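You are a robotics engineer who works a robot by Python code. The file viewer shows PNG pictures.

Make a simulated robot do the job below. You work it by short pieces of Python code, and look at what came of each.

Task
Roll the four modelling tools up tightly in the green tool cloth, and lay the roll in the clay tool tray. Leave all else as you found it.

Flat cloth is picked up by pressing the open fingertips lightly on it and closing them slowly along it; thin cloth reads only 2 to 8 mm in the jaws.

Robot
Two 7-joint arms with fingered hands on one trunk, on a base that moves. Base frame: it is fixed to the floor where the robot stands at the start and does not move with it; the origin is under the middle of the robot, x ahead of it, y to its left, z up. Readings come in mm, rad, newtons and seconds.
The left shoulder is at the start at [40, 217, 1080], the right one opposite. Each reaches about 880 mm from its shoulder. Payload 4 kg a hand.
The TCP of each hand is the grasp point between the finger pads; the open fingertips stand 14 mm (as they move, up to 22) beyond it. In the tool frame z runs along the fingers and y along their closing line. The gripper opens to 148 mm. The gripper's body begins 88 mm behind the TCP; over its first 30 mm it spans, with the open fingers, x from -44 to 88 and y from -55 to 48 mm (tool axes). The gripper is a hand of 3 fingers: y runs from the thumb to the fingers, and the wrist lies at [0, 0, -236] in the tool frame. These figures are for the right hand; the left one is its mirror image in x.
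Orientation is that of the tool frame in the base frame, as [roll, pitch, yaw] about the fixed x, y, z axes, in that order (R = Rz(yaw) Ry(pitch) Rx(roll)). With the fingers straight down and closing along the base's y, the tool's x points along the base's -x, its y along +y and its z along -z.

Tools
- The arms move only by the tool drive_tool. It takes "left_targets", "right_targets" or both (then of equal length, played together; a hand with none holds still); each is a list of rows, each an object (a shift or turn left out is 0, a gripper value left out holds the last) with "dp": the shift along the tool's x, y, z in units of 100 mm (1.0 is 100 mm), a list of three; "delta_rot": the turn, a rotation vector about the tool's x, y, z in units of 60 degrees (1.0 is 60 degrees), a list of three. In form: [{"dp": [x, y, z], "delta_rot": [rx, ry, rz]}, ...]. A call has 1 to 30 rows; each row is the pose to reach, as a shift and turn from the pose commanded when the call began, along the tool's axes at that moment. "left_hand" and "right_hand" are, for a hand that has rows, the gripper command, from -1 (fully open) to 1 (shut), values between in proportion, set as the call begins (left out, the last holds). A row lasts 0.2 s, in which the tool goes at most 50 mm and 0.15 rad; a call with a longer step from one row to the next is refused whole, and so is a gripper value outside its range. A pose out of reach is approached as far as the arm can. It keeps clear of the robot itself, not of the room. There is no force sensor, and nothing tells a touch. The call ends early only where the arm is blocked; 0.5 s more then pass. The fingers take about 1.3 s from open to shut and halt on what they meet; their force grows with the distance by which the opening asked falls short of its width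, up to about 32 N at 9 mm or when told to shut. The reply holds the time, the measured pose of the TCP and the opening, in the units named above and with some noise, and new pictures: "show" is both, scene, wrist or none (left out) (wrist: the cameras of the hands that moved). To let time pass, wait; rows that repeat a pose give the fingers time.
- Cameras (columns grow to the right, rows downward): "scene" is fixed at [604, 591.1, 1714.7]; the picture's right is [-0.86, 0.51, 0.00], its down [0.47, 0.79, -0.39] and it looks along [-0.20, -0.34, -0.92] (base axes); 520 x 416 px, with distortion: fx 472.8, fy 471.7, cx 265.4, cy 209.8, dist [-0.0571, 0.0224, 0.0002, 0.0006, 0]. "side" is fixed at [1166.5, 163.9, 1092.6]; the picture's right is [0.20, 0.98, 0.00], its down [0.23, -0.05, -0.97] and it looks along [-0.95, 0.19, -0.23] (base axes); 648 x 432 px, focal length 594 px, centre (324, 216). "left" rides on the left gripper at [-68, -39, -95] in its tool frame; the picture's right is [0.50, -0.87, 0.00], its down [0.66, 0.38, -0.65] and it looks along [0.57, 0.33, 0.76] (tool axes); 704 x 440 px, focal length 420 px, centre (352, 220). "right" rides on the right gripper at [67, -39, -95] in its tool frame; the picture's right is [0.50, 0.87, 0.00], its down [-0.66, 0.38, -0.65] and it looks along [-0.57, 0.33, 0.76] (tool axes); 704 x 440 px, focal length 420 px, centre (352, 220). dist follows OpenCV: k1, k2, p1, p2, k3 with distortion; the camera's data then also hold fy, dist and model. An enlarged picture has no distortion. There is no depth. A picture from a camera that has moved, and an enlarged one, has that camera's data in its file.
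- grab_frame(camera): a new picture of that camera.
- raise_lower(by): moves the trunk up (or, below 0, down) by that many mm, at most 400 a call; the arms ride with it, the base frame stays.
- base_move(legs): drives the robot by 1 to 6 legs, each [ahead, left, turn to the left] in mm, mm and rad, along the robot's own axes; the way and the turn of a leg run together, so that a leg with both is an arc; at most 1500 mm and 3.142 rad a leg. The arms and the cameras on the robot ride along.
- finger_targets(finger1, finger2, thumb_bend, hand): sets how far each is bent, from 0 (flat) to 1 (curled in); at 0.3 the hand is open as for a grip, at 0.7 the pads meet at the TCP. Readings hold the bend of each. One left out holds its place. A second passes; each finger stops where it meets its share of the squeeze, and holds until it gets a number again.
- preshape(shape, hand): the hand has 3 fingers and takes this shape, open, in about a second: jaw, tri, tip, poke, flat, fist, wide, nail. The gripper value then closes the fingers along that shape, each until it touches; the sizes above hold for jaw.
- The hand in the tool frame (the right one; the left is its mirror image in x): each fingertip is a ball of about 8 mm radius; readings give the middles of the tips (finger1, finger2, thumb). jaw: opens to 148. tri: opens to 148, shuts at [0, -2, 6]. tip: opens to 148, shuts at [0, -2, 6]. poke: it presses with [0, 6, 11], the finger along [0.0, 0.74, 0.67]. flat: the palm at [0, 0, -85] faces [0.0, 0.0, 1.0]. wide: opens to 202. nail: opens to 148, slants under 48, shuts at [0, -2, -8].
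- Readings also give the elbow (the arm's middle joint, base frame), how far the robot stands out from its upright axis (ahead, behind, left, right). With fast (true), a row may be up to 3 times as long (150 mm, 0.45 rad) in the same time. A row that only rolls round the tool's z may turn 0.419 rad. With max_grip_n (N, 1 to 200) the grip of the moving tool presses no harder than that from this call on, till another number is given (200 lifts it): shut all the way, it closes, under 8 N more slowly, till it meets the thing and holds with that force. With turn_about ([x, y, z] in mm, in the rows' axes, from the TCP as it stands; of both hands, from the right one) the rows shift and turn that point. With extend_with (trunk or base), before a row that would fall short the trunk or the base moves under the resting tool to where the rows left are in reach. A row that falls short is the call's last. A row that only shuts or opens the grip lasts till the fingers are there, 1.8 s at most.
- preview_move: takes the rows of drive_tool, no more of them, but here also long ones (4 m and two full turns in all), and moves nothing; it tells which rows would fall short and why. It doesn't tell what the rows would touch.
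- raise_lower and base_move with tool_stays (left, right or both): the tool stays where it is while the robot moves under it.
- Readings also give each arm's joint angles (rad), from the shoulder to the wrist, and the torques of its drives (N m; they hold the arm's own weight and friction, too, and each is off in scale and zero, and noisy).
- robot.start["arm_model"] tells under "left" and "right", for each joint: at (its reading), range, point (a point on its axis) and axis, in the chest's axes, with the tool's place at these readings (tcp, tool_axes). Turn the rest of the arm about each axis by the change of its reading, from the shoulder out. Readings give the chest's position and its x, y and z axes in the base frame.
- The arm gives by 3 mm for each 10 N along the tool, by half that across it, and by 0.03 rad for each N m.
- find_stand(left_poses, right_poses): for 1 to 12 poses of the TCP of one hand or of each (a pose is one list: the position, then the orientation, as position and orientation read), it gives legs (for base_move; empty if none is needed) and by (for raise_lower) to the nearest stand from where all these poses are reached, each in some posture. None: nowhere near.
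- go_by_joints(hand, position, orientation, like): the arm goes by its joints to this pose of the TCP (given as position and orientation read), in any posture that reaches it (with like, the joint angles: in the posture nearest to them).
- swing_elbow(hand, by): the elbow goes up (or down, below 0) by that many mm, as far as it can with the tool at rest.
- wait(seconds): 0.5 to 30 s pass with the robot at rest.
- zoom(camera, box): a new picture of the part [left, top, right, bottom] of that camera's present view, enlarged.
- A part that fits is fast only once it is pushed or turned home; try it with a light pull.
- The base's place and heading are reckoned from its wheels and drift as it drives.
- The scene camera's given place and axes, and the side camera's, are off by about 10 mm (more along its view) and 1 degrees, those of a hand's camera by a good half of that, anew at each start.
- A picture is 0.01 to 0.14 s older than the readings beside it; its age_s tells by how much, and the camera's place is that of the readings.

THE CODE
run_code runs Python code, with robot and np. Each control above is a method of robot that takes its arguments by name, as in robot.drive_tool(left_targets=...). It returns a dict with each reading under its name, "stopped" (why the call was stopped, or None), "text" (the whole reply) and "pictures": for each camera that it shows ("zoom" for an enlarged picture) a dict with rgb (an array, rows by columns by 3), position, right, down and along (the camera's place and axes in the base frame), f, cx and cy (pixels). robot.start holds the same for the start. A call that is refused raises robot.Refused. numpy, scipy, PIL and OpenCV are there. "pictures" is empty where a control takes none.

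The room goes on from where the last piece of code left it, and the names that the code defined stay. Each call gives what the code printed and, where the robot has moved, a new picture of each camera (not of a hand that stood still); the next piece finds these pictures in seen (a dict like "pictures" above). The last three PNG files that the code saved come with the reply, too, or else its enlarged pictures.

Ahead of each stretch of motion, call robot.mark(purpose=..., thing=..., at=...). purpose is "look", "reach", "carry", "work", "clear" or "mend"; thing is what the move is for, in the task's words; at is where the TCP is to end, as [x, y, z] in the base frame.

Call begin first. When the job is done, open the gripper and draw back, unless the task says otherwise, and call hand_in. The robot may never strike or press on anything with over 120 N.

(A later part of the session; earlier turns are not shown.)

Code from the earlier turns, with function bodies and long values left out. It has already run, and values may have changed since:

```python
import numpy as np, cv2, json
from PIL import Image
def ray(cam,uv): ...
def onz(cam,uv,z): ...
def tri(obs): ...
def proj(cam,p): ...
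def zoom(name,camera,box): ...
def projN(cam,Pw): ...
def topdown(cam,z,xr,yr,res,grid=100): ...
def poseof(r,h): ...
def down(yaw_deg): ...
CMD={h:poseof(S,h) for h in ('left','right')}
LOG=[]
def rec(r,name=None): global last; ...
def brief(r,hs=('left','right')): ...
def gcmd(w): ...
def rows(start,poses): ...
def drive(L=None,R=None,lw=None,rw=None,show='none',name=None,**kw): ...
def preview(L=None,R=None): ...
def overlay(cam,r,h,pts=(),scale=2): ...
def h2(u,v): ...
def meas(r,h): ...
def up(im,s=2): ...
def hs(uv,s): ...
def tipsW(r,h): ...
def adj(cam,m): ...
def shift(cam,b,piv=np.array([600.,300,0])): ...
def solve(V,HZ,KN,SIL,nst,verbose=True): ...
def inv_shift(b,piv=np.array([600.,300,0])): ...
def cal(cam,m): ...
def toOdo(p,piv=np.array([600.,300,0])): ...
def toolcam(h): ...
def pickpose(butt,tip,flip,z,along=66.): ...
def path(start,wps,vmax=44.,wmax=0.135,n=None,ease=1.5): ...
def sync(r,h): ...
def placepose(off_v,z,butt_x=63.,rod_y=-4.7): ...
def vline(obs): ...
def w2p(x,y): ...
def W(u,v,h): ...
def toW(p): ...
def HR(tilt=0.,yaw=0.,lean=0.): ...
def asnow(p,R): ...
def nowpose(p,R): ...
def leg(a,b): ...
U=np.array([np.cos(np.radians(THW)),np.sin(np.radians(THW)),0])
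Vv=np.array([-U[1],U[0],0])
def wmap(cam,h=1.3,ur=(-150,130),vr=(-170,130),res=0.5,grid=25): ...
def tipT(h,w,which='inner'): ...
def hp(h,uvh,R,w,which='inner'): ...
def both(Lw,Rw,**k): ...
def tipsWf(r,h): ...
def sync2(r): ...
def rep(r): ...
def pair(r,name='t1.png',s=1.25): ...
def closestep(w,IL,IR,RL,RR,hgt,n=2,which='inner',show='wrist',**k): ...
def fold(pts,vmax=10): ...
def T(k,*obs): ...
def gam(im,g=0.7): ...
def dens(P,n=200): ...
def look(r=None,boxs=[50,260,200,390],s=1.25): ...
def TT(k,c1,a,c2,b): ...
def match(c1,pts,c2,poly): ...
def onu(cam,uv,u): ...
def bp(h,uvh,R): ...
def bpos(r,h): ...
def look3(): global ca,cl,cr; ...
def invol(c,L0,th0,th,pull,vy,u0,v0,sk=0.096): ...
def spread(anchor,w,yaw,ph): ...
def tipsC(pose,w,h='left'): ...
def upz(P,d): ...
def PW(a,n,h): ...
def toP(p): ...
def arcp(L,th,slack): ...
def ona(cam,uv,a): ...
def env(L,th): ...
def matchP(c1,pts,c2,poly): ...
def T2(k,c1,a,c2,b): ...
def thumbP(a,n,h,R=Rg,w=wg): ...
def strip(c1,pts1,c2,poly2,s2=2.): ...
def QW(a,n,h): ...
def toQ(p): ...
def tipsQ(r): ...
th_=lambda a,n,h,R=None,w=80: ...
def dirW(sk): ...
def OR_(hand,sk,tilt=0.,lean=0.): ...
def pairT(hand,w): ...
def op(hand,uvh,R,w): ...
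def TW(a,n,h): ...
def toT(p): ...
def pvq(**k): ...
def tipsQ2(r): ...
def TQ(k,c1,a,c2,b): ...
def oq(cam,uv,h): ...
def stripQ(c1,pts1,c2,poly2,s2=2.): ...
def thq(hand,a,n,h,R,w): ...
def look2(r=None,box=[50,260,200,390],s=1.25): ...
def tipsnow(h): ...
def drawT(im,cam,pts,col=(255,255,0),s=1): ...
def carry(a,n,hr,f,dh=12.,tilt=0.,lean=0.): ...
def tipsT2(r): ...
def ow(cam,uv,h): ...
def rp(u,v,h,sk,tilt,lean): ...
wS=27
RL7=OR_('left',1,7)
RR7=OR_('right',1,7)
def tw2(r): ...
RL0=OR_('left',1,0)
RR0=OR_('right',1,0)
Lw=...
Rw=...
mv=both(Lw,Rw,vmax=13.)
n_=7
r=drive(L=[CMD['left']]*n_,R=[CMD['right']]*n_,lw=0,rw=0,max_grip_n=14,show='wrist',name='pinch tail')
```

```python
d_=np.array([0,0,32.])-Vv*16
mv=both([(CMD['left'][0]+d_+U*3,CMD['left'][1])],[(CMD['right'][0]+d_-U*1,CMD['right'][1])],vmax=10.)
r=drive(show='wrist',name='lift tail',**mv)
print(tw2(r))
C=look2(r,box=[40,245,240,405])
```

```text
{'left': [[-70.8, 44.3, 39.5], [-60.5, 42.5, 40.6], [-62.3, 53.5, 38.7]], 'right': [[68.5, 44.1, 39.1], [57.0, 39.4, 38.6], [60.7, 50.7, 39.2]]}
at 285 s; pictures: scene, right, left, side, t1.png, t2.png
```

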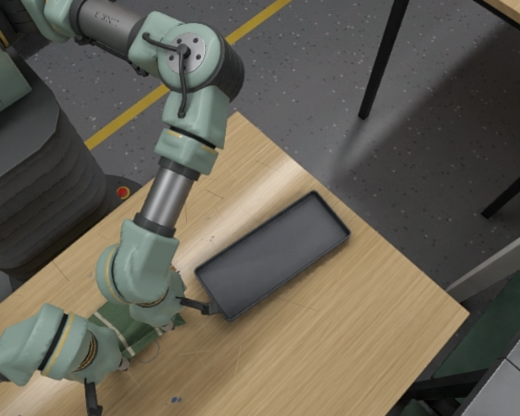

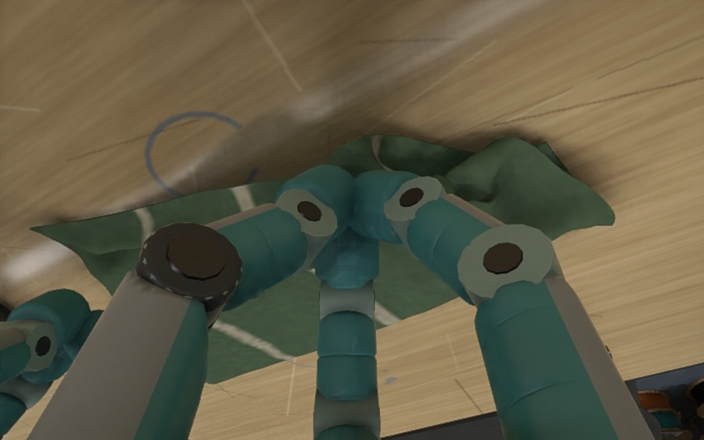

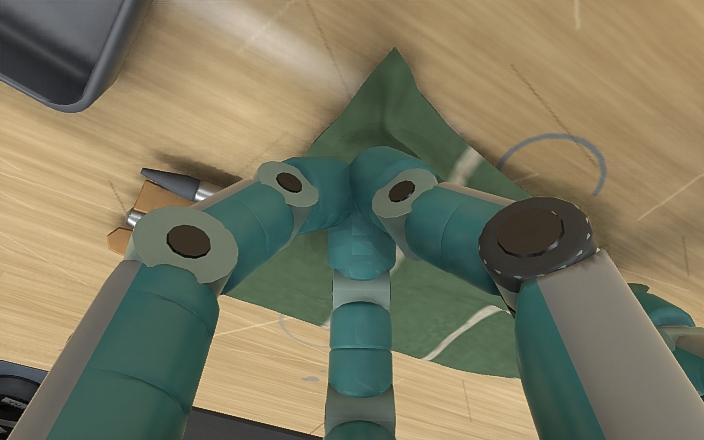

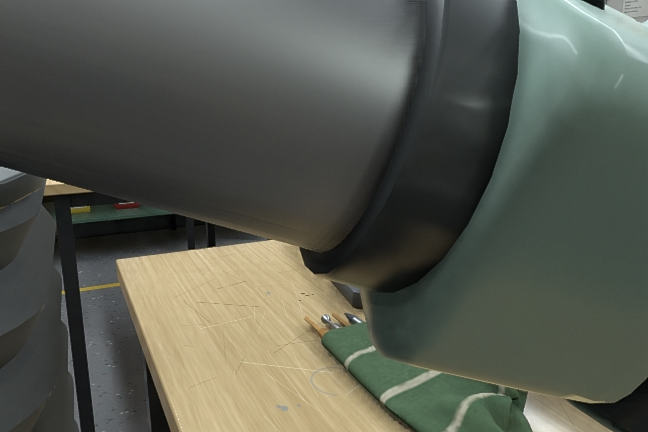

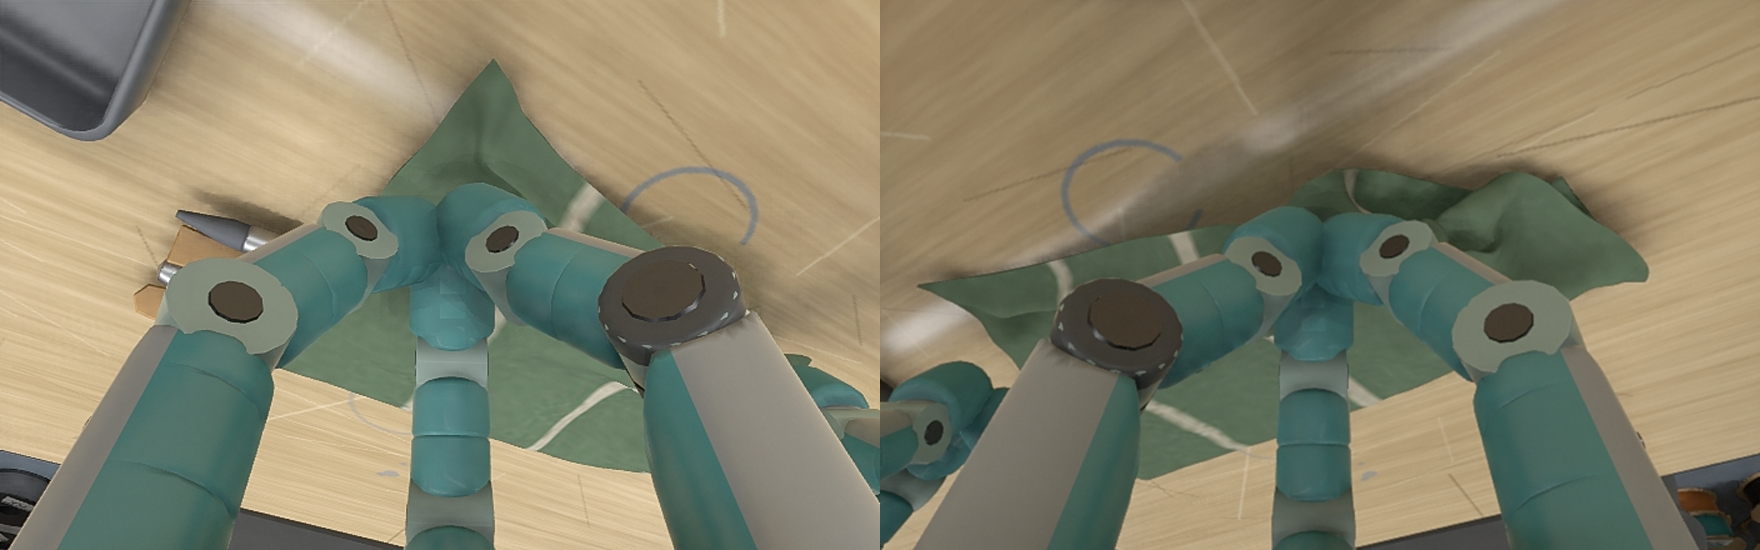

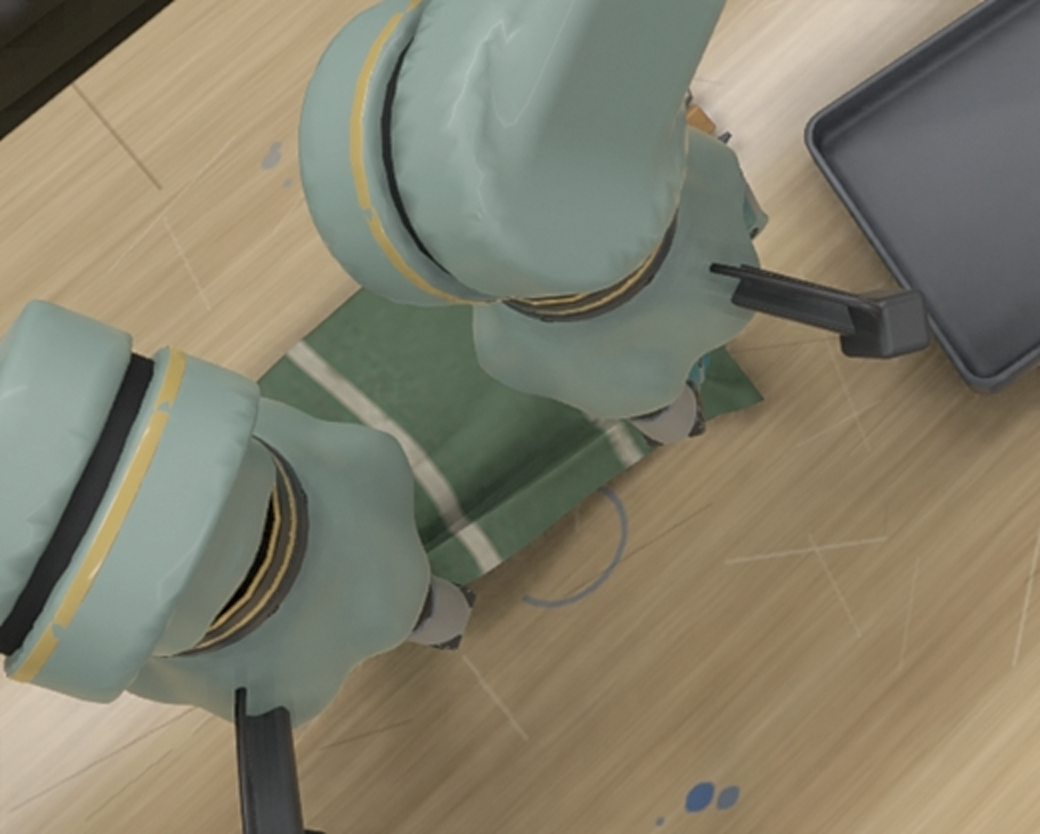

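```python
C=look2(None,box=[40,245,240,405])
a=robot.grab_frame(camera='scene')['pictures']['scene']; b=robot.grab_frame(camera='side')['pictures']['side']
Image.fromarray(np.hstack([up(a['rgb'],1.04)[:432],b['rgb']])).save('t3.png')
```

```text
at 285 s; pictures: t1.png, t2.png, t3.png
```

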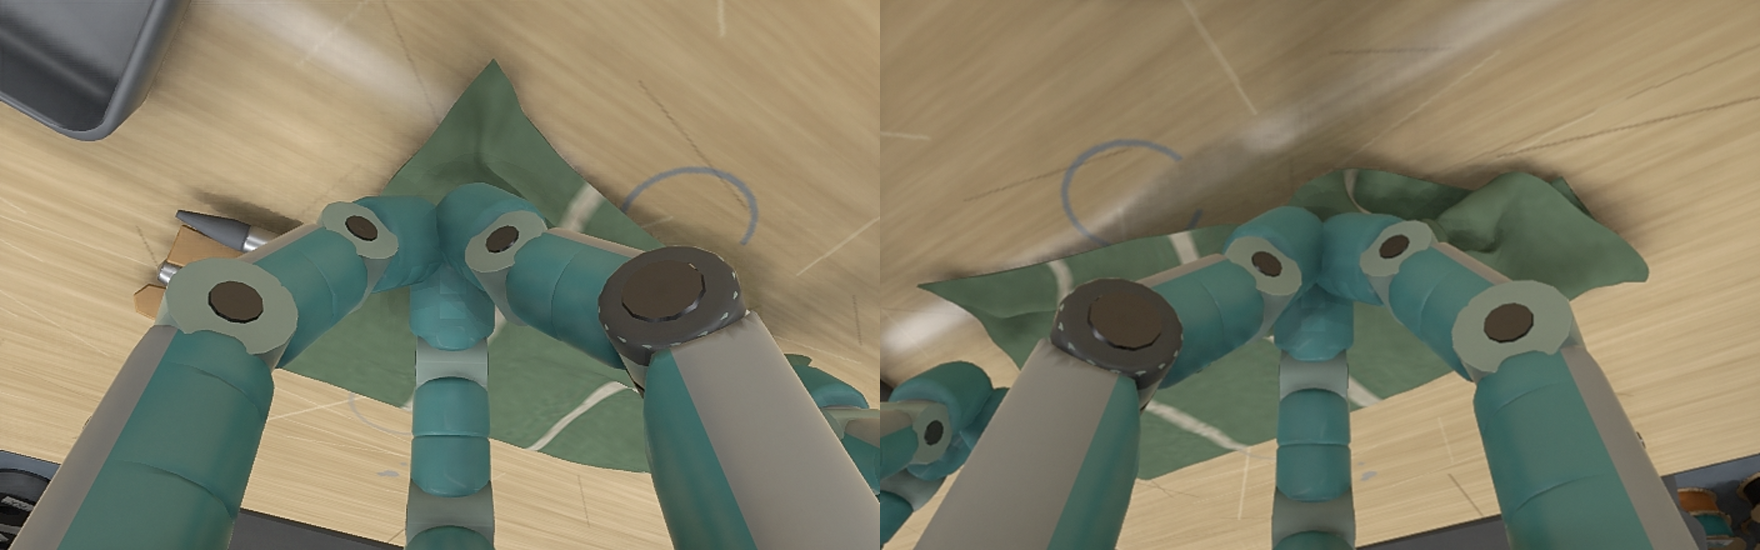

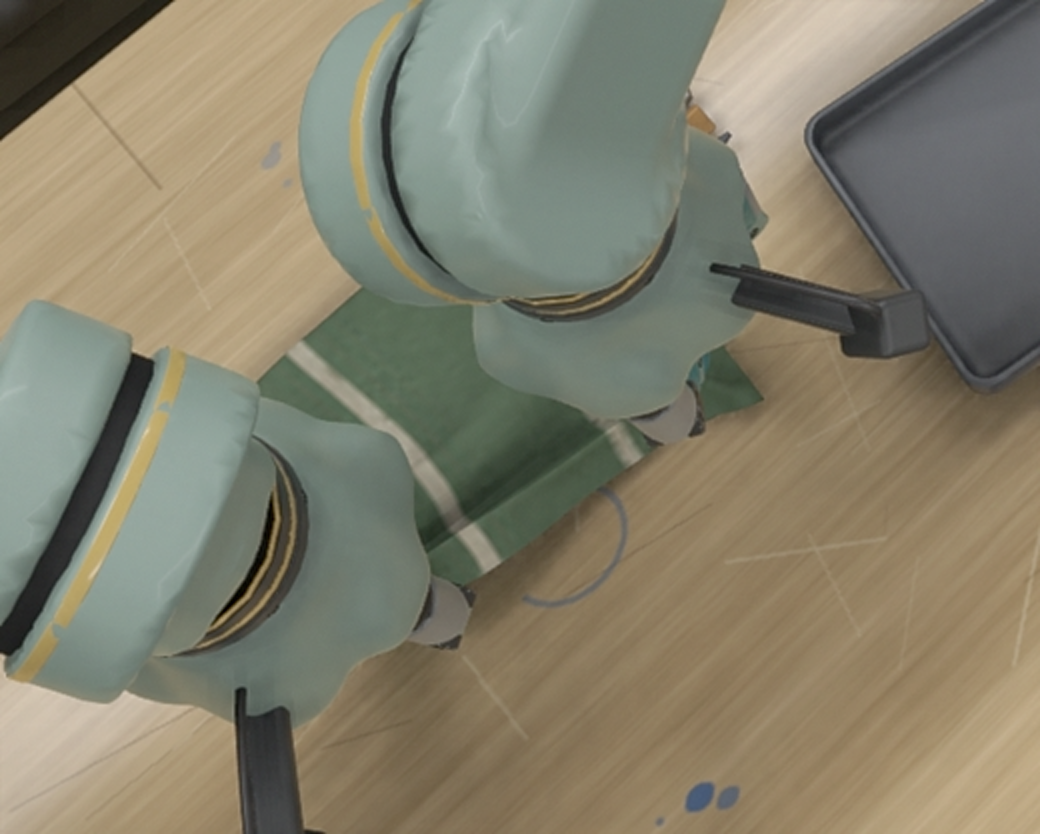

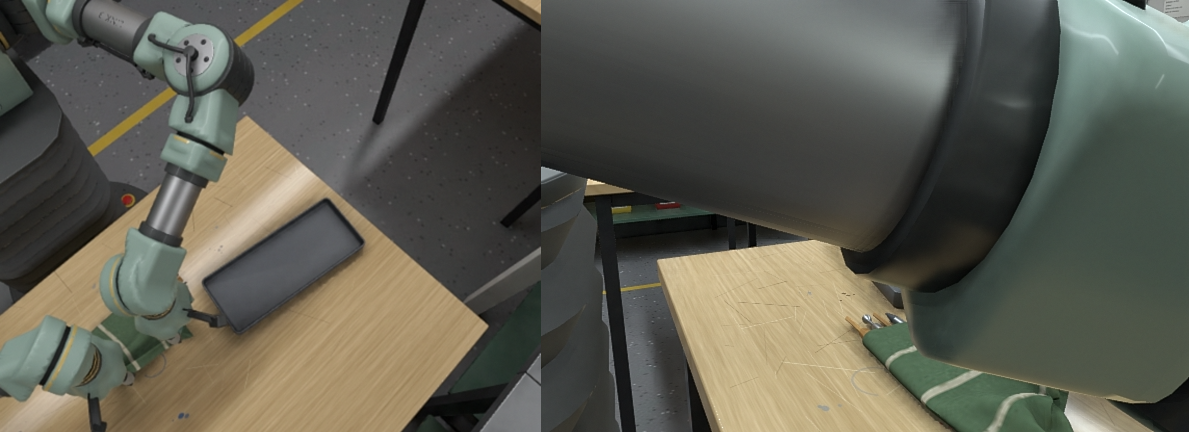

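```python
ims=[wmap(C[k],h=3,ur=(-150,160),vr=(-80,120),res=0.4) for k in ('left','right','scene')]
Image.fromarray(gam(np.hstack(ims[:2]),.8)).save('t1.png'); Image.fromarray(gam(ims[2],.8)).save('t2.png')
z=robot.zoom(camera='side',box=[290,290,560,432])['pictures']['zoom']
Image.fromarray(up(gam(z['rgb'],.8),2)).save('t3.png')
for n,r in LOG[-14:]:
    print(n, r.get('time'), r.get('left_grip_width'), r.get('right_grip_width'), tw2(r) if 'left_fingertips' in r and 'right_fingertips' in r else '')
```

```text
snug tail None 70.9 83.9 {'left': [[-118.6, 24.4, 9.4], [-60.9, -26.5, 10.3], [-47.5, 47.0, 9.2]], 'right': [[162.8, -39.7, 9.7], [80.7, -66.1, 10.8], [98.9, 18.8, 9.3]]}
centre on ends None 72.6 84.1 {'left': [[-118.2, 18.3, 19.6], [-60.6, -32.6, 19.7], [-46.4, 41.8, 19.4]], 'right': [[162.7, -44.9, 12.3], [80.7, -71.3, 12.7], [98.9, 13.7, 12.7]]}
pinch right end None 72.6 42.0 {'left': [[-118.5, 18.3, 19.6], [-60.9, -32.6, 19.8], [-46.7, 41.8, 19.3]], 'right': [[125.3, -38.7, 12.5], [77.3, -54.2, 12.6], [88.1, -2.9, 13.0]]}
pinch left end None 44.0 0.3 {'left': [[-118.4, 18.1, 20.0], [-65.0, -21.3, 16.7], [-60.2, 26.1, 16.7]], 'right': [[104.8, -34.2, 11.6], [89.6, -38.2, 12.4], [94.5, -23.3, 12.5]]}
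raise left for pinch None 32.9 0.3 {'left': [[-119.1, 16.6, 26.2], [-68.5, -16.8, 23.3], [-71.3, 12.5, 27.2]], 'right': [[104.6, -34.4, 11.5], [89.4, -38.4, 12.3], [94.2, -23.5, 12.3]]}
test lift 3 None 33.1 0.3 {'left': [[-119.2, 17.6, 46.4], [-67.3, -14.7, 43.7], [-71.4, 13.4, 47.4]], 'right': [[103.2, -34.1, 33.2], [88.0, -38.1, 33.9], [92.9, -23.2, 34.0]]}
carry to tray None 31.5 0.3 {'left': [[-406.2, 20.2, 82.2], [-353.2, 0.9, 80.8], [-359.8, 17.6, 84.6]], 'right': [[-183.0, -19.1, 65.9], [-197.5, -24.1, 69.7], [-193.3, -9.0, 70.7]]}
drag back None 71.8 0.3 {'left': [[-164.8, -17.1, 60.0], [-103.1, -55.1, 85.0], [-103.4, 21.1, 84.4]], 'right': [[129.7, -15.3, 12.7], [115.6, -22.3, 13.5], [117.3, -6.7, 13.6]]}
release right end None 71.8 60.0 {'left': [[-149.8, -47.2, 25.3], [-93.0, -82.1, 63.4], [-97.8, -6.0, 63.0]], 'right': [[185.6, -8.6, 51.1], [130.7, -43.8, 51.0], [127.2, 21.6, 50.8]]}
tips on strip None 26.4 27.5 {'left': [[-88.0, 46.4, 11.7], [-58.0, 29.3, 10.0], [-57.5, 65.7, 13.8]], 'right': [[83.4, 46.2, 11.9], [51.3, 28.6, 10.5], [51.1, 64.3, 13.8]]}
draw tail out None 26.3 26.9 {'left': [[-87.5, 98.2, 13.2], [-56.8, 80.1, 10.6], [-57.0, 117.6, 15.3]], 'right': [[84.3, 100.9, 13.2], [53.9, 81.0, 10.2], [53.3, 118.7, 14.7]]}
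press tail None 26.4 27.0 {'left': [[-86.5, 63.7, 10.8], [-55.9, 46.2, 10.7], [-56.1, 83.1, 10.6]], 'right': [[84.9, 63.5, 11.3], [54.1, 45.8, 12.1], [54.0, 81.4, 10.6]]}
pinch tail None 0.1 0.0 {'left': [[-73.7, 61.7, 9.7], [-62.9, 58.1, 11.9], [-62.6, 69.9, 10.2]], 'right': [[67.6, 63.1, 12.4], [58.7, 55.1, 11.4], [61.6, 67.7, 11.9]]}
lift tail None 0.1 0.0 {'left': [[-70.8, 44.3, 39.5], [-60.5, 42.5, 40.6], [-62.3, 53.5, 38.7]], 'right': [[68.5, 44.1, 39.1], [57.0, 39.4, 38.6], [60.7, 50.7, 39.2]]}
at 285 s; pictures: t1.png, t2.png, t3.png
```

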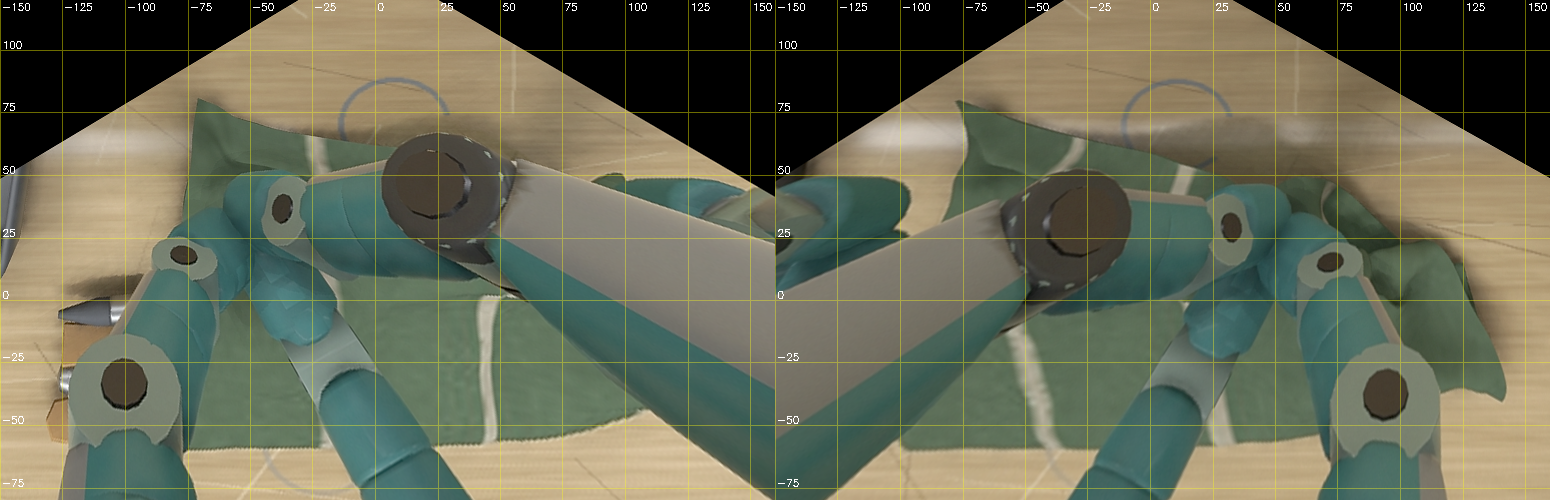

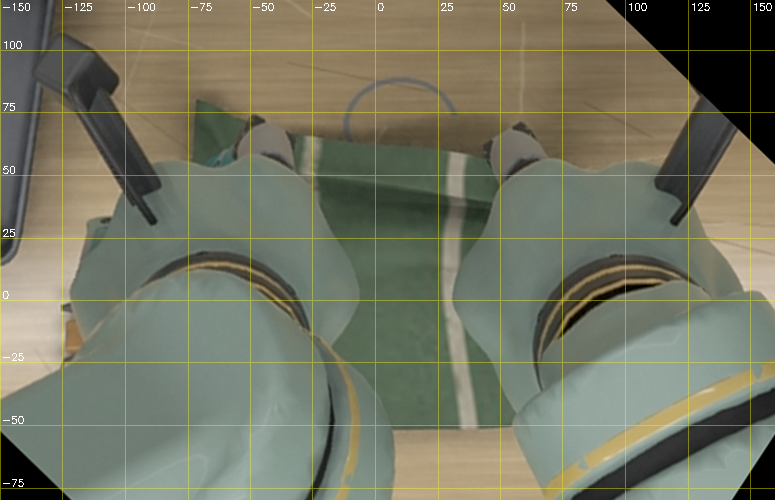

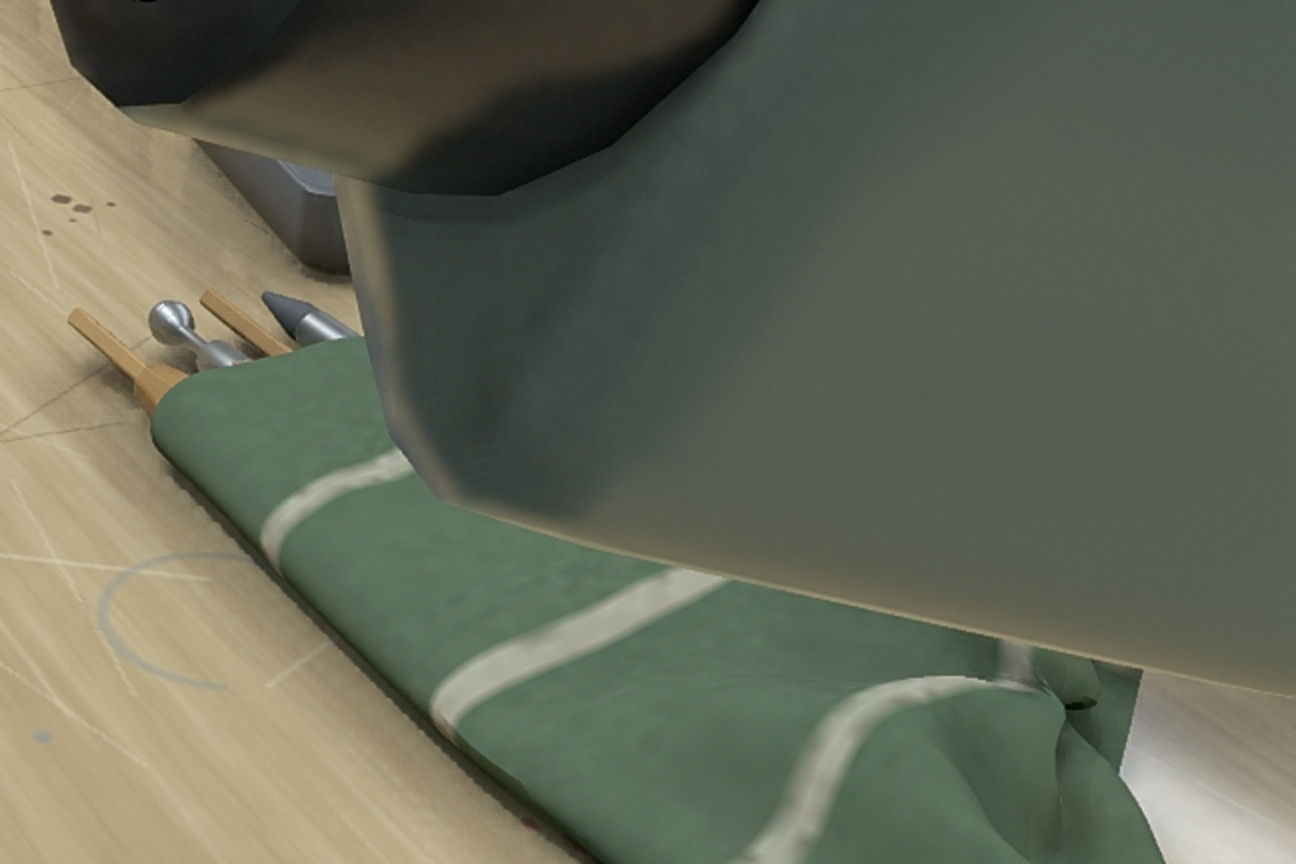

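```python
def w1(u,v,s=1.25): return ((u+.5)/s-.5,(v+.5)/s-.5)
for nm,obs in {'stripe2 hem':[(C['right'],w1(1181-880,233)),(C['scene'],h2(491,567))],
               'stripe1 hem':[(C['right'],w1(1058-880,262)),(C['scene'],h2(634,461)),(C['left'],w1(589,188))],
               'left corner':[(C['right'],w1(918-880,284)),(C['scene'],h2(764,399)),(C['left'],w1(493,59))]}.items():
    p,e=tri(obs); print(nm,toW(p).round(1),np.round(e,1))
z1=robot.zoom(camera='right',box=[240,100,640,300])['pictures']['zoom']
Image.fromarray(up(gam(z1['rgb'],.7),2)).save('t1.png')
z2=robot.zoom(camera='left',box=[230,30,630,260])['pictures']['zoom']
Image.fromarray(up(gam(z2['rgb'],.7),2)).save('t2.png')
```

```text
stripe2 hem [30.7 64.5 26.7] [0.2 0.2]
stripe1 hem [-25.7  64.8   3.8] [0.9 1.1 0.9]
left corner [-71.7  81.3   6.6] [0.2 0.1 0.2]
at 285 s; pictures: t1.png, t2.png
```

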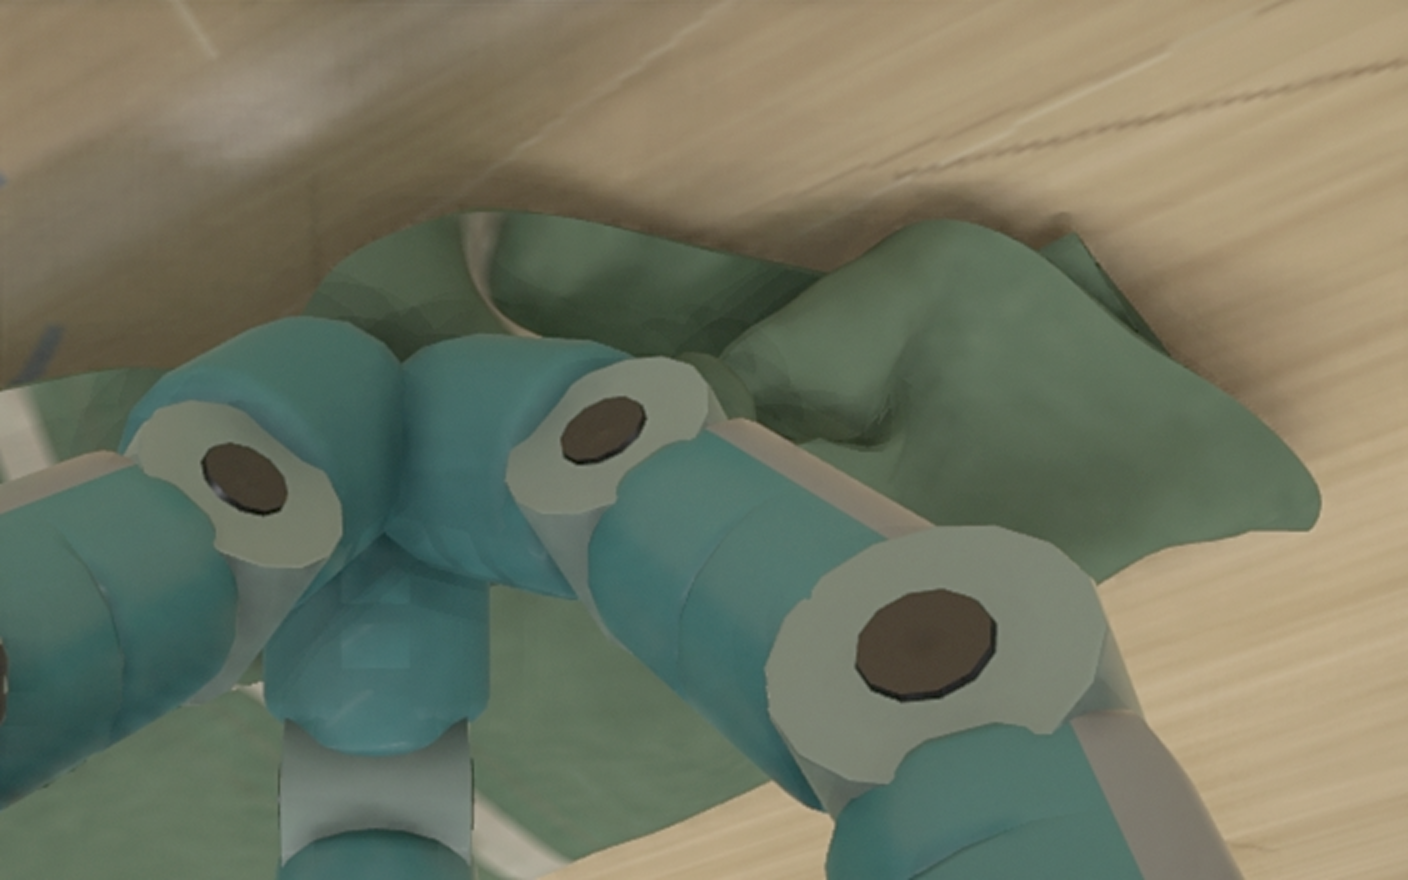

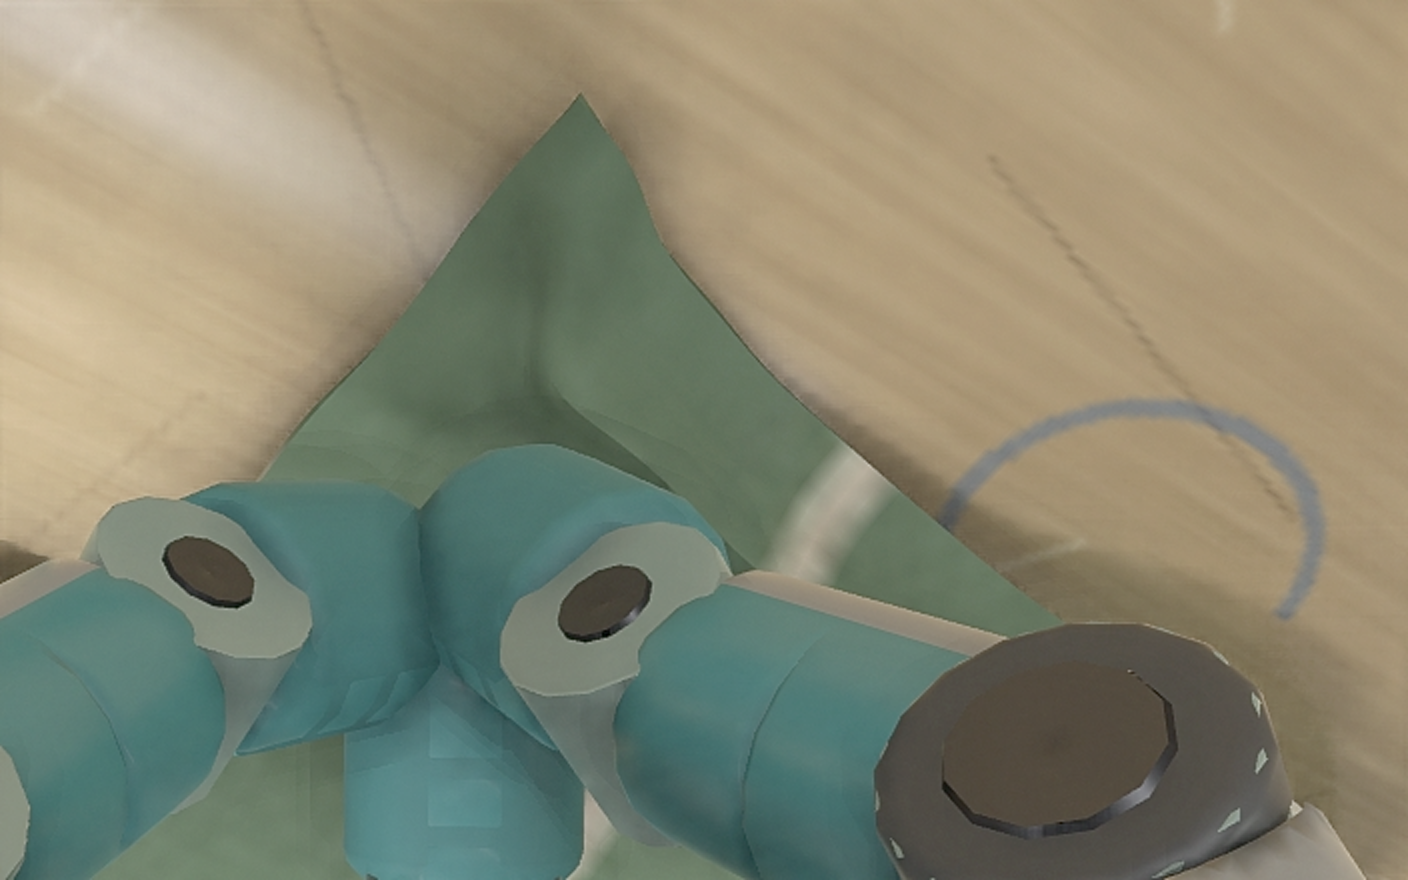

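```python
for i,(n,r) in enumerate(LOG):
    if 'left_fingertips' in r and 'right_fingertips' in r:
        t=tw2(r)
        print(i,n, r.get('left_grip_width'), r.get('right_grip_width'), 'L',np.round(t['left']).astype(int).tolist(),'R',np.round(t['right']).astype(int).tolist())
    else: print(i,n)
```

```text
79, 10], [-57, 79, 10], [-63, 88, 11]] R [[67, 77, 10], [45, 73, 10], [57, 87, 11]]
39 ease 0.0 0.2 L [[-69, 78, 11], [-57, 76, 12], [-61, 86, 13]] R [[63, 75, 12], [47, 73, 12], [57, 82, 13]]
40 lift1 0.0 0.2 L [[-70, 67, 30], [-56, 66, 32], [-64, 77, 33]] R [[62, 62, 35], [46, 60, 35], [55, 69, 36]]
41 pressL2 35.2 0.2 L [[-90, 78, 11], [-46, 77, 11], [-68, 114, 19]] R [[63, 62, 35], [47, 60, 34], [57, 69, 36]]
42 closeL2 0.0 0.2 L [[-71, 77, 10], [-51, 78, 11], [-61, 90, 13]] R [[63, 62, 35], [47, 60, 35], [57, 69, 36]]
43 easeL2 0.0 0.2 L [[-68, 76, 11], [-57, 78, 12], [-62, 86, 11]] R [[63, 62, 35], [47, 60, 34], [56, 69, 36]]
44 liftL2 0.0 0.2 L [[-68, 74, 20], [-57, 76, 20], [-62, 86, 20]] R [[63, 62, 35], [47, 60, 34], [57, 69, 36]]
45 liftL3 0.0 0.2 L [[-67, 64, 36], [-56, 66, 36], [-60, 76, 37]] R [[63, 62, 35], [47, 60, 34], [57, 69, 36]]
46 foldA 0.0 0.2 L [[-86, 30, 64], [-74, 31, 64], [-79, 41, 66]] R [[72, 28, 63], [56, 26, 62], [65, 35, 65]]
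47 foldB 0.0 0.2 L [[-85, -27, 37], [-73, -25, 38], [-78, -16, 41]] R [[73, -28, 40], [57, -30, 39], [66, -22, 43]]
48 foldC 0.0 0.2 L [[-86, -50, 20], [-74, -48, 21], [-79, -40, 25]] R [[68, -43, 20], [54, -41, 21], [62, -36, 23]]
49 unfold 0.0 0.2 L [[-84, 35, 61], [-73, 37, 61], [-78, 46, 62]] R [[70, 32, 60], [57, 34, 62], [64, 40, 61]]
50 prepush 0.0 47.6 L [[-84, 35, 61], [-73, 37, 62], [-78, 46, 62]] R [[42, -70, 11], [-13, -68, 12], [16, -28, 34]]
51 push1 0.0 47.9 L [[-84, 35, 61], [-73, 36, 61], [-78, 46, 62]] R [[43, -38, 12], [-12, -35, 13], [18, 5, 35]]
52 None 0.0 47.9 L [[-84, 35, 61], [-73, 37, 61], [-78, 46, 62]] R [[44, -43, 26], [-11, -40, 29], [20, 2, 47]]
53 astride 0.0 25.4 L [[-84, 35, 61], [-73, 37, 62], [-78, 46, 62]] R [[30, 5, 25], [-5, 9, 32], [17, 37, 27]]
54 bite 0.0 4.8 L [[-84, 35, 61], [-73, 37, 62], [-78, 46, 62]] R [[22, 11, 26], [3, 13, 31], [16, 27, 28]]
55 liftedge 0.0 0.0 L [[-84, 35, 61], [-73, 37, 62], [-78, 46, 62]] R [[26, 21, 52], [12, 23, 54], [21, 33, 54]]
56 astride2 0.0 22.3 L [[-84, 35, 61], [-73, 37, 61], [-78, 46, 62]] R [[75, -22, 30], [45, -8, 30], [72, 9, 29]]
57 bite2 0.0 0.0 L [[-84, 35, 61], [-72, 37, 62], [-77, 46, 62]] R [[71, -16, 26], [56, -8, 26], [69, 0, 25]]
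58 liftcorner 0.0 0.0 L [[-84, 35, 61], [-72, 37, 62], [-77, 46, 62]] R [[102, 19, 49], [89, 21, 52], [97, 32, 51]]
59 taut 0.0 0.0 L [[-82, 23, 74], [-71, 24, 74], [-75, 34, 75]] R [[105, 10, 61], [92, 12, 64], [100, 22, 64]]
60 sling1 0.0 0.0 L [[-80, 20, 88], [-69, 20, 88], [-73, 30, 89]] R [[107, 5, 67], [94, 8, 70], [103, 18, 69]]
61 sling2 0.0 0.0 L [[-80, 18, 102], [-68, 19, 103], [-73, 29, 103]] R [[106, 3, 71], [93, 5, 74], [102, 16, 74]]
62 sling3 0.0 0.0 L [[-81, -2, 116], [-70, -2, 117], [-73, 8, 117]] R [[103, -20, 79], [90, -17, 83], [99, -7, 82]]
63 swing1 0.0 0.0 L [[-85, -84, 70], [-75, -86, 70], [-80, -77, 72]] R [[98, -71, 49], [85, -68, 51], [94, -58, 54]]
64 prepush 48.5 0.0 L [[-20, -90, 49], [36, -95, 46], [13, -53, 73]] R [[109, 2, 66], [96, 5, 69], [104, 16, 68]]
65 push2a 52.0 0.0 L [[-2, -41, 13], [56, -46, 12], [33, -2, 41]] R [[108, 8, 60], [95, 11, 62], [104, 21, 62]]
66 None 52.0 0.0 L [[-3, -62, 16], [55, -66, 15], [31, -22, 45]] R [[109, 8, 60], [96, 11, 63], [105, 22, 62]]
67 prespread 22.9 0.0 L [[13, -81, 10], [33, -54, 13], [0, -50, 13]] R [[107, 8, 59], [94, 10, 62], [103, 21, 61]]
68 None 22.9 0.0 L [[14, -82, 10], [35, -56, 14], [1, -51, 14]] R [[107, 8, 60], [94, 10, 62], [103, 20, 61]]
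69 spread1 43.5 0.0 L [[13, -82, 10], [40, -43, 14], [-4, -35, 13]] R [[108, 11, 54], [94, 13, 57], [103, 24, 56]]
70 spread2 71.3 0.0 L [[13, -87, 12], [58, -24, 15], [-14, -13, 14]] R [[106, 7, 44], [93, 9, 47], [102, 20, 46]]
71 None 67.7 0.0 L [[11, -92, 33], [56, -36, 38], [-16, -26, 39]] R [[106, 7, 44], [93, 10, 47], [102, 20, 46]]
72 laycorner 44.2 0.0 L [[-117, -107, 37], [-66, -114, 37], [-85, -66, 40]] R [[110, -11, 24], [98, -8, 28], [108, 1, 31]]
73 None 44.2 15.9 L [[-118, -107, 38], [-66, -114, 38], [-85, -66, 42]] R [[116, -52, 18], [90, -47, 23], [109, -28, 28]]
74 hoverT 44.2 45.4 L [[-118, -107, 38], [-66, -114, 38], [-86, -66, 42]] R [[86, -147, 36], [36, -134, 37], [71, -97, 40]]
75 iron1 44.2 45.6 L [[-118, -107, 38], [-66, -114, 38], [-86, -66, 42]] R [[86, -146, 29], [36, -134, 30], [71, -96, 33]]
76 pressT 45.3 45.4 L [[-118, -113, 10], [-66, -118, 10], [-86, -71, 13]] R [[81, -150, 10], [31, -139, 11], [65, -101, 14]]
77 closeT 0.1 0.2 L [[-84, -115, 11], [-66, -116, 10], [-72, -104, 11]] R [[47, -147, 11], [29, -140, 10], [39, -132, 11]]
78 easeT 0.1 0.2 L [[-84, -115, 13], [-68, -114, 14], [-74, -106, 13]] R [[45, -146, 11], [31, -140, 10], [39, -132, 11]]
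79 tailup 0.1 0.2 L [[-65, -24, 107], [-49, -24, 109], [-54, -14, 108]] R [[65, -39, 117], [50, -34, 117], [57, -26, 117]]
80 tailover 0.1 0.2 L [[-51, 74, 33], [-35, 76, 35], [-40, 82, 30]] R [[83, 72, 34], [68, 76, 31], [75, 83, 27]]
81 release tail 29.4 27.0 L [[-54, 108, 56], [-16, 103, 57], [-31, 137, 58]] R [[104, 96, 55], [66, 101, 58], [91, 131, 57]]
82 over bundle 79.5 27.0 L [[-28, -25, 39], [53, -36, 39], [21, 42, 38]] R [[231, 78, 142], [193, 83, 142], [218, 113, 145]]
83 down on bundle 79.5 27.0 L [[-28, -25, 12], [52, -37, 12], [22, 41, 11]] R [[232, 78, 142], [194, 83, 143], [218, 113, 145]]
84 grip bundle 53.0 27.0 L [[-15, -21, 11], [42, -28, 11], [21, 29, 11]] R [[232, 78, 142], [194, 83, 143], [219, 113, 146]]
85 lift bundle 43.7 27.0 L [[-22, -21, 38], [44, -30, 38], [18, 20, 35]] R [[232, 78, 142], [194, 83, 143], [218, 113, 145]]
86 down on bundle 2 79.7 27.0 L [[-37, -42, 11], [44, -59, 11], [19, 19, 12]] R [[231, 78, 142], [194, 83, 143], [218, 113, 145]]
87 sink 79.6 27.0 L [[-38, -42, 11], [43, -59, 11], [18, 19, 12]] R [[231, 78, 142], [193, 83, 143], [218, 113, 145]]
88 grip bundle 2 49.7 27.0 L [[-16, -35, 11], [28, -45, 12], [17, 9, 9]] R [[231, 78, 142], [193, 83, 143], [218, 113, 145]]
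89 test lift 2 42.6 27.0 L [[-21, -33, 23], [30, -43, 23], [13, 4, 27]] R [[231, 78, 142], [193, 83, 143], [218, 113, 145]]
90 over ends 71.3 84.0 L [[-121, 8, 50], [-65, -42, 50], [-52, 32, 50]] R [[168, -52, 45], [86, -78, 45], [104, 6, 45]]
91 thumbs on tail 71.3 84.0 L [[-120, 9, 10], [-64, -40, 11], [-51, 33, 9]] R [[159, -55, 12], [77, -82, 13], [95, 3, 11]]
92 snug tail 70.9 83.9 L [[-119, 24, 9], [-61, -26, 10], [-48, 47, 9]] R [[163, -40, 10], [81, -66, 11], [99, 19, 9]]
93 centre on ends 72.6 84.1 L [[-118, 18, 20], [-61, -33, 20], [-46, 42, 19]] R [[163, -45, 12], [81, -71, 13], [99, 14, 13]]
94 pinch right end 72.6 42.0 L [[-118, 18, 20], [-61, -33, 20], [-47, 42, 19]] R [[125, -39, 12], [77, -54, 13], [88, -3, 13]]
95 pinch left end 44.0 0.3 L [[-118, 18, 20], [-65, -21, 17], [-60, 26, 17]] R [[105, -34, 12], [90, -38, 12], [94, -23, 12]]
96 raise left for pinch 32.9 0.3 L [[-119, 17, 26], [-68, -17, 23], [-71, 12, 27]] R [[105, -34, 12], [89, -38, 12], [94, -24, 12]]
97 test lift 3 33.1 0.3 L [[-119, 18, 46], [-67, -15, 44], [-71, 13, 47]] R [[103, -34, 33], [88, -38, 34], [93, -23, 34]]
98 carry to tray 31.5 0.3 L [[-406, 20, 82], [-353, 1, 81], [-360, 18, 85]] R [[-183, -19, 66], [-198, -24, 70], [-193, -9, 71]]
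99 drag back 71.8 0.3 L [[-165, -17, 60], [-103, -55, 85], [-103, 21, 84]] R [[130, -15, 13], [116, -22, 14], [117, -7, 14]]
100 release right end 71.8 60.0 L [[-150, -47, 25], [-93, -82, 63], [-98, -6, 63]] R [[186, -9, 51], [131, -44, 51], [127, 22, 51]]
101 tips on strip 26.4 27.5 L [[-88, 46, 12], [-58, 29, 10], [-58, 66, 14]] R [[83, 46, 12], [51, 29, 10], [51, 64, 14]]
102 draw tail out 26.3 26.9 L [[-88, 98, 13], [-57, 80, 11], [-57, 118, 15]] R [[84, 101, 13], [54, 81, 10], [53, 119, 15]]
103 press tail 26.4 27.0 L [[-86, 64, 11], [-56, 46, 11], [-56, 83, 11]] R [[85, 64, 11], [54, 46, 12], [54, 81, 11]]
104 pinch tail 0.1 0.0 L [[-74, 62, 10], [-63, 58, 12], [-63, 70, 10]] R [[68, 63, 12], [59, 55, 11], [62, 68, 12]]
105 lift tail 0.1 0.0 L [[-71, 44, 40], [-60, 42, 41], [-62, 54, 39]] R [[68, 44, 39], [57, 39, 39], [61, 51, 39]]
at 285 s; pictures: none, as the robot has not moved
```

```python
z2c=cal(z2,'left')
for p in [(581,94),(660,240),(740,335),(838,432),(895,485),(470,215),(375,348),(290,435),(262,480),(545,392),(640,450),(420,425)]:
    print(p,ow(z2c,h2(*p),3))
RL=HR(2,6,0); w=39
c=np.array([-52,40.5,0])
def tips3(hand,p,R,w): return [toW(p+R.apply(tipT(hand,w,k))).round(1).tolist() for k in ('outer','inner','thumb')]
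pL,_=hp('left',(-55,67,9.5),RL,w,'thumb'); print(tips3('left',pL,RL,w))
print(toW(pL),toW(CMD['right'][0]))
print(pvq(L=path(CMD['left'],[(pL+[0,0,22],RL),(pL,RL)])))
```

```text
(581, 94) [-70.9, 80.9, 3.0]
(660, 240) [-57.1, 73.9, 3.0]
(740, 335) [-44.8, 70.1, 3.0]
(838, 432) [-29.5, 66.8, 3.0]
(895, 485) [-20.2, 65.1, 3.0]
(470, 215) [-73.5, 66.8, 3.0]
(375, 348) [-74.3, 50.8, 3.0]
(290, 435) [-77.0, 37.9, 3.0]
(262, 480) [-77.0, 31.6, 3.0]
(545, 392) [-57.5, 55.3, 3.0]
(640, 450) [-45.4, 54.8, 3.0]
(420, 425) [-66.2, 45.7, 3.0]
[[-74.4, 23.5, 8.0], [-27.0, 28.5, 8.2], [-55.0, 67.0, 9.5]]
[-52.1  39.5  14.5] [62.4 47.3 46.4]
every row is in reach
at 285 s; pictures: scene, side
```

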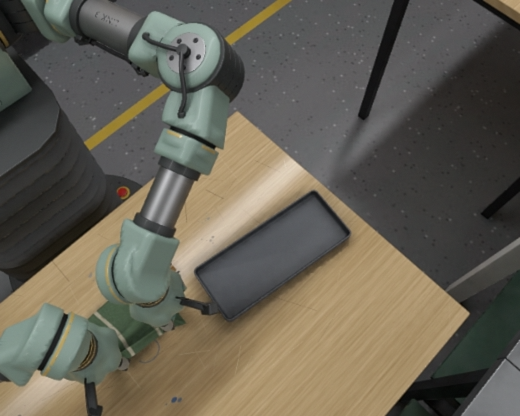

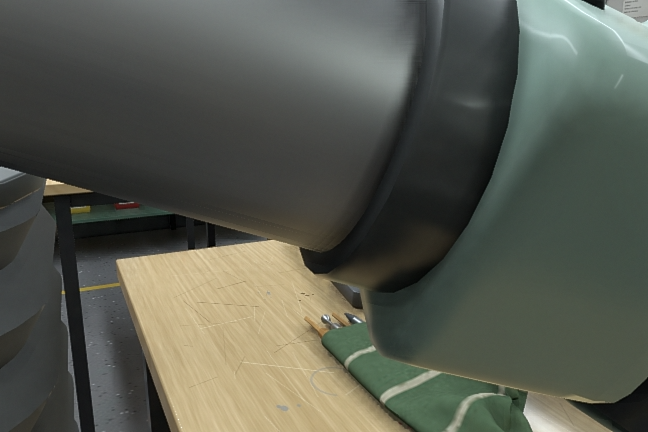

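```python
RL=HR(1,8,0); w=39
pL,_=hp('left',(-57,68.5,8.8),RL,w,'thumb'); print(tips3('left',pL,RL,w))
robot.mark(purpose='mend',thing='green tool cloth',at=[float(x) for x in pL])
r=drive(L=path(CMD['left'],[(pL+[0,0,20],RL),(pL,RL,9)]),lw=w,max_grip_n=200,show='wrist',name='press tail L')
print(tw2(r),r['left_grip_width'])
C=look2(r,box=[40,245,240,405])
```

```text
[[-74.8, 24.3, 8.0], [-27.7, 31.0, 8.1], [-57.0, 68.5, 8.8]]
{'left': [[-72.8, 22.0, 8.7], [-27.7, 29.3, 9.9], [-54.9, 65.8, 9.6]], 'right': [[69.3, 43.0, 39.1], [57.8, 38.3, 38.6], [61.5, 49.6, 39.2]]} 39.1
at 287 s; pictures: scene, left, side, t1.png, t2.png
```

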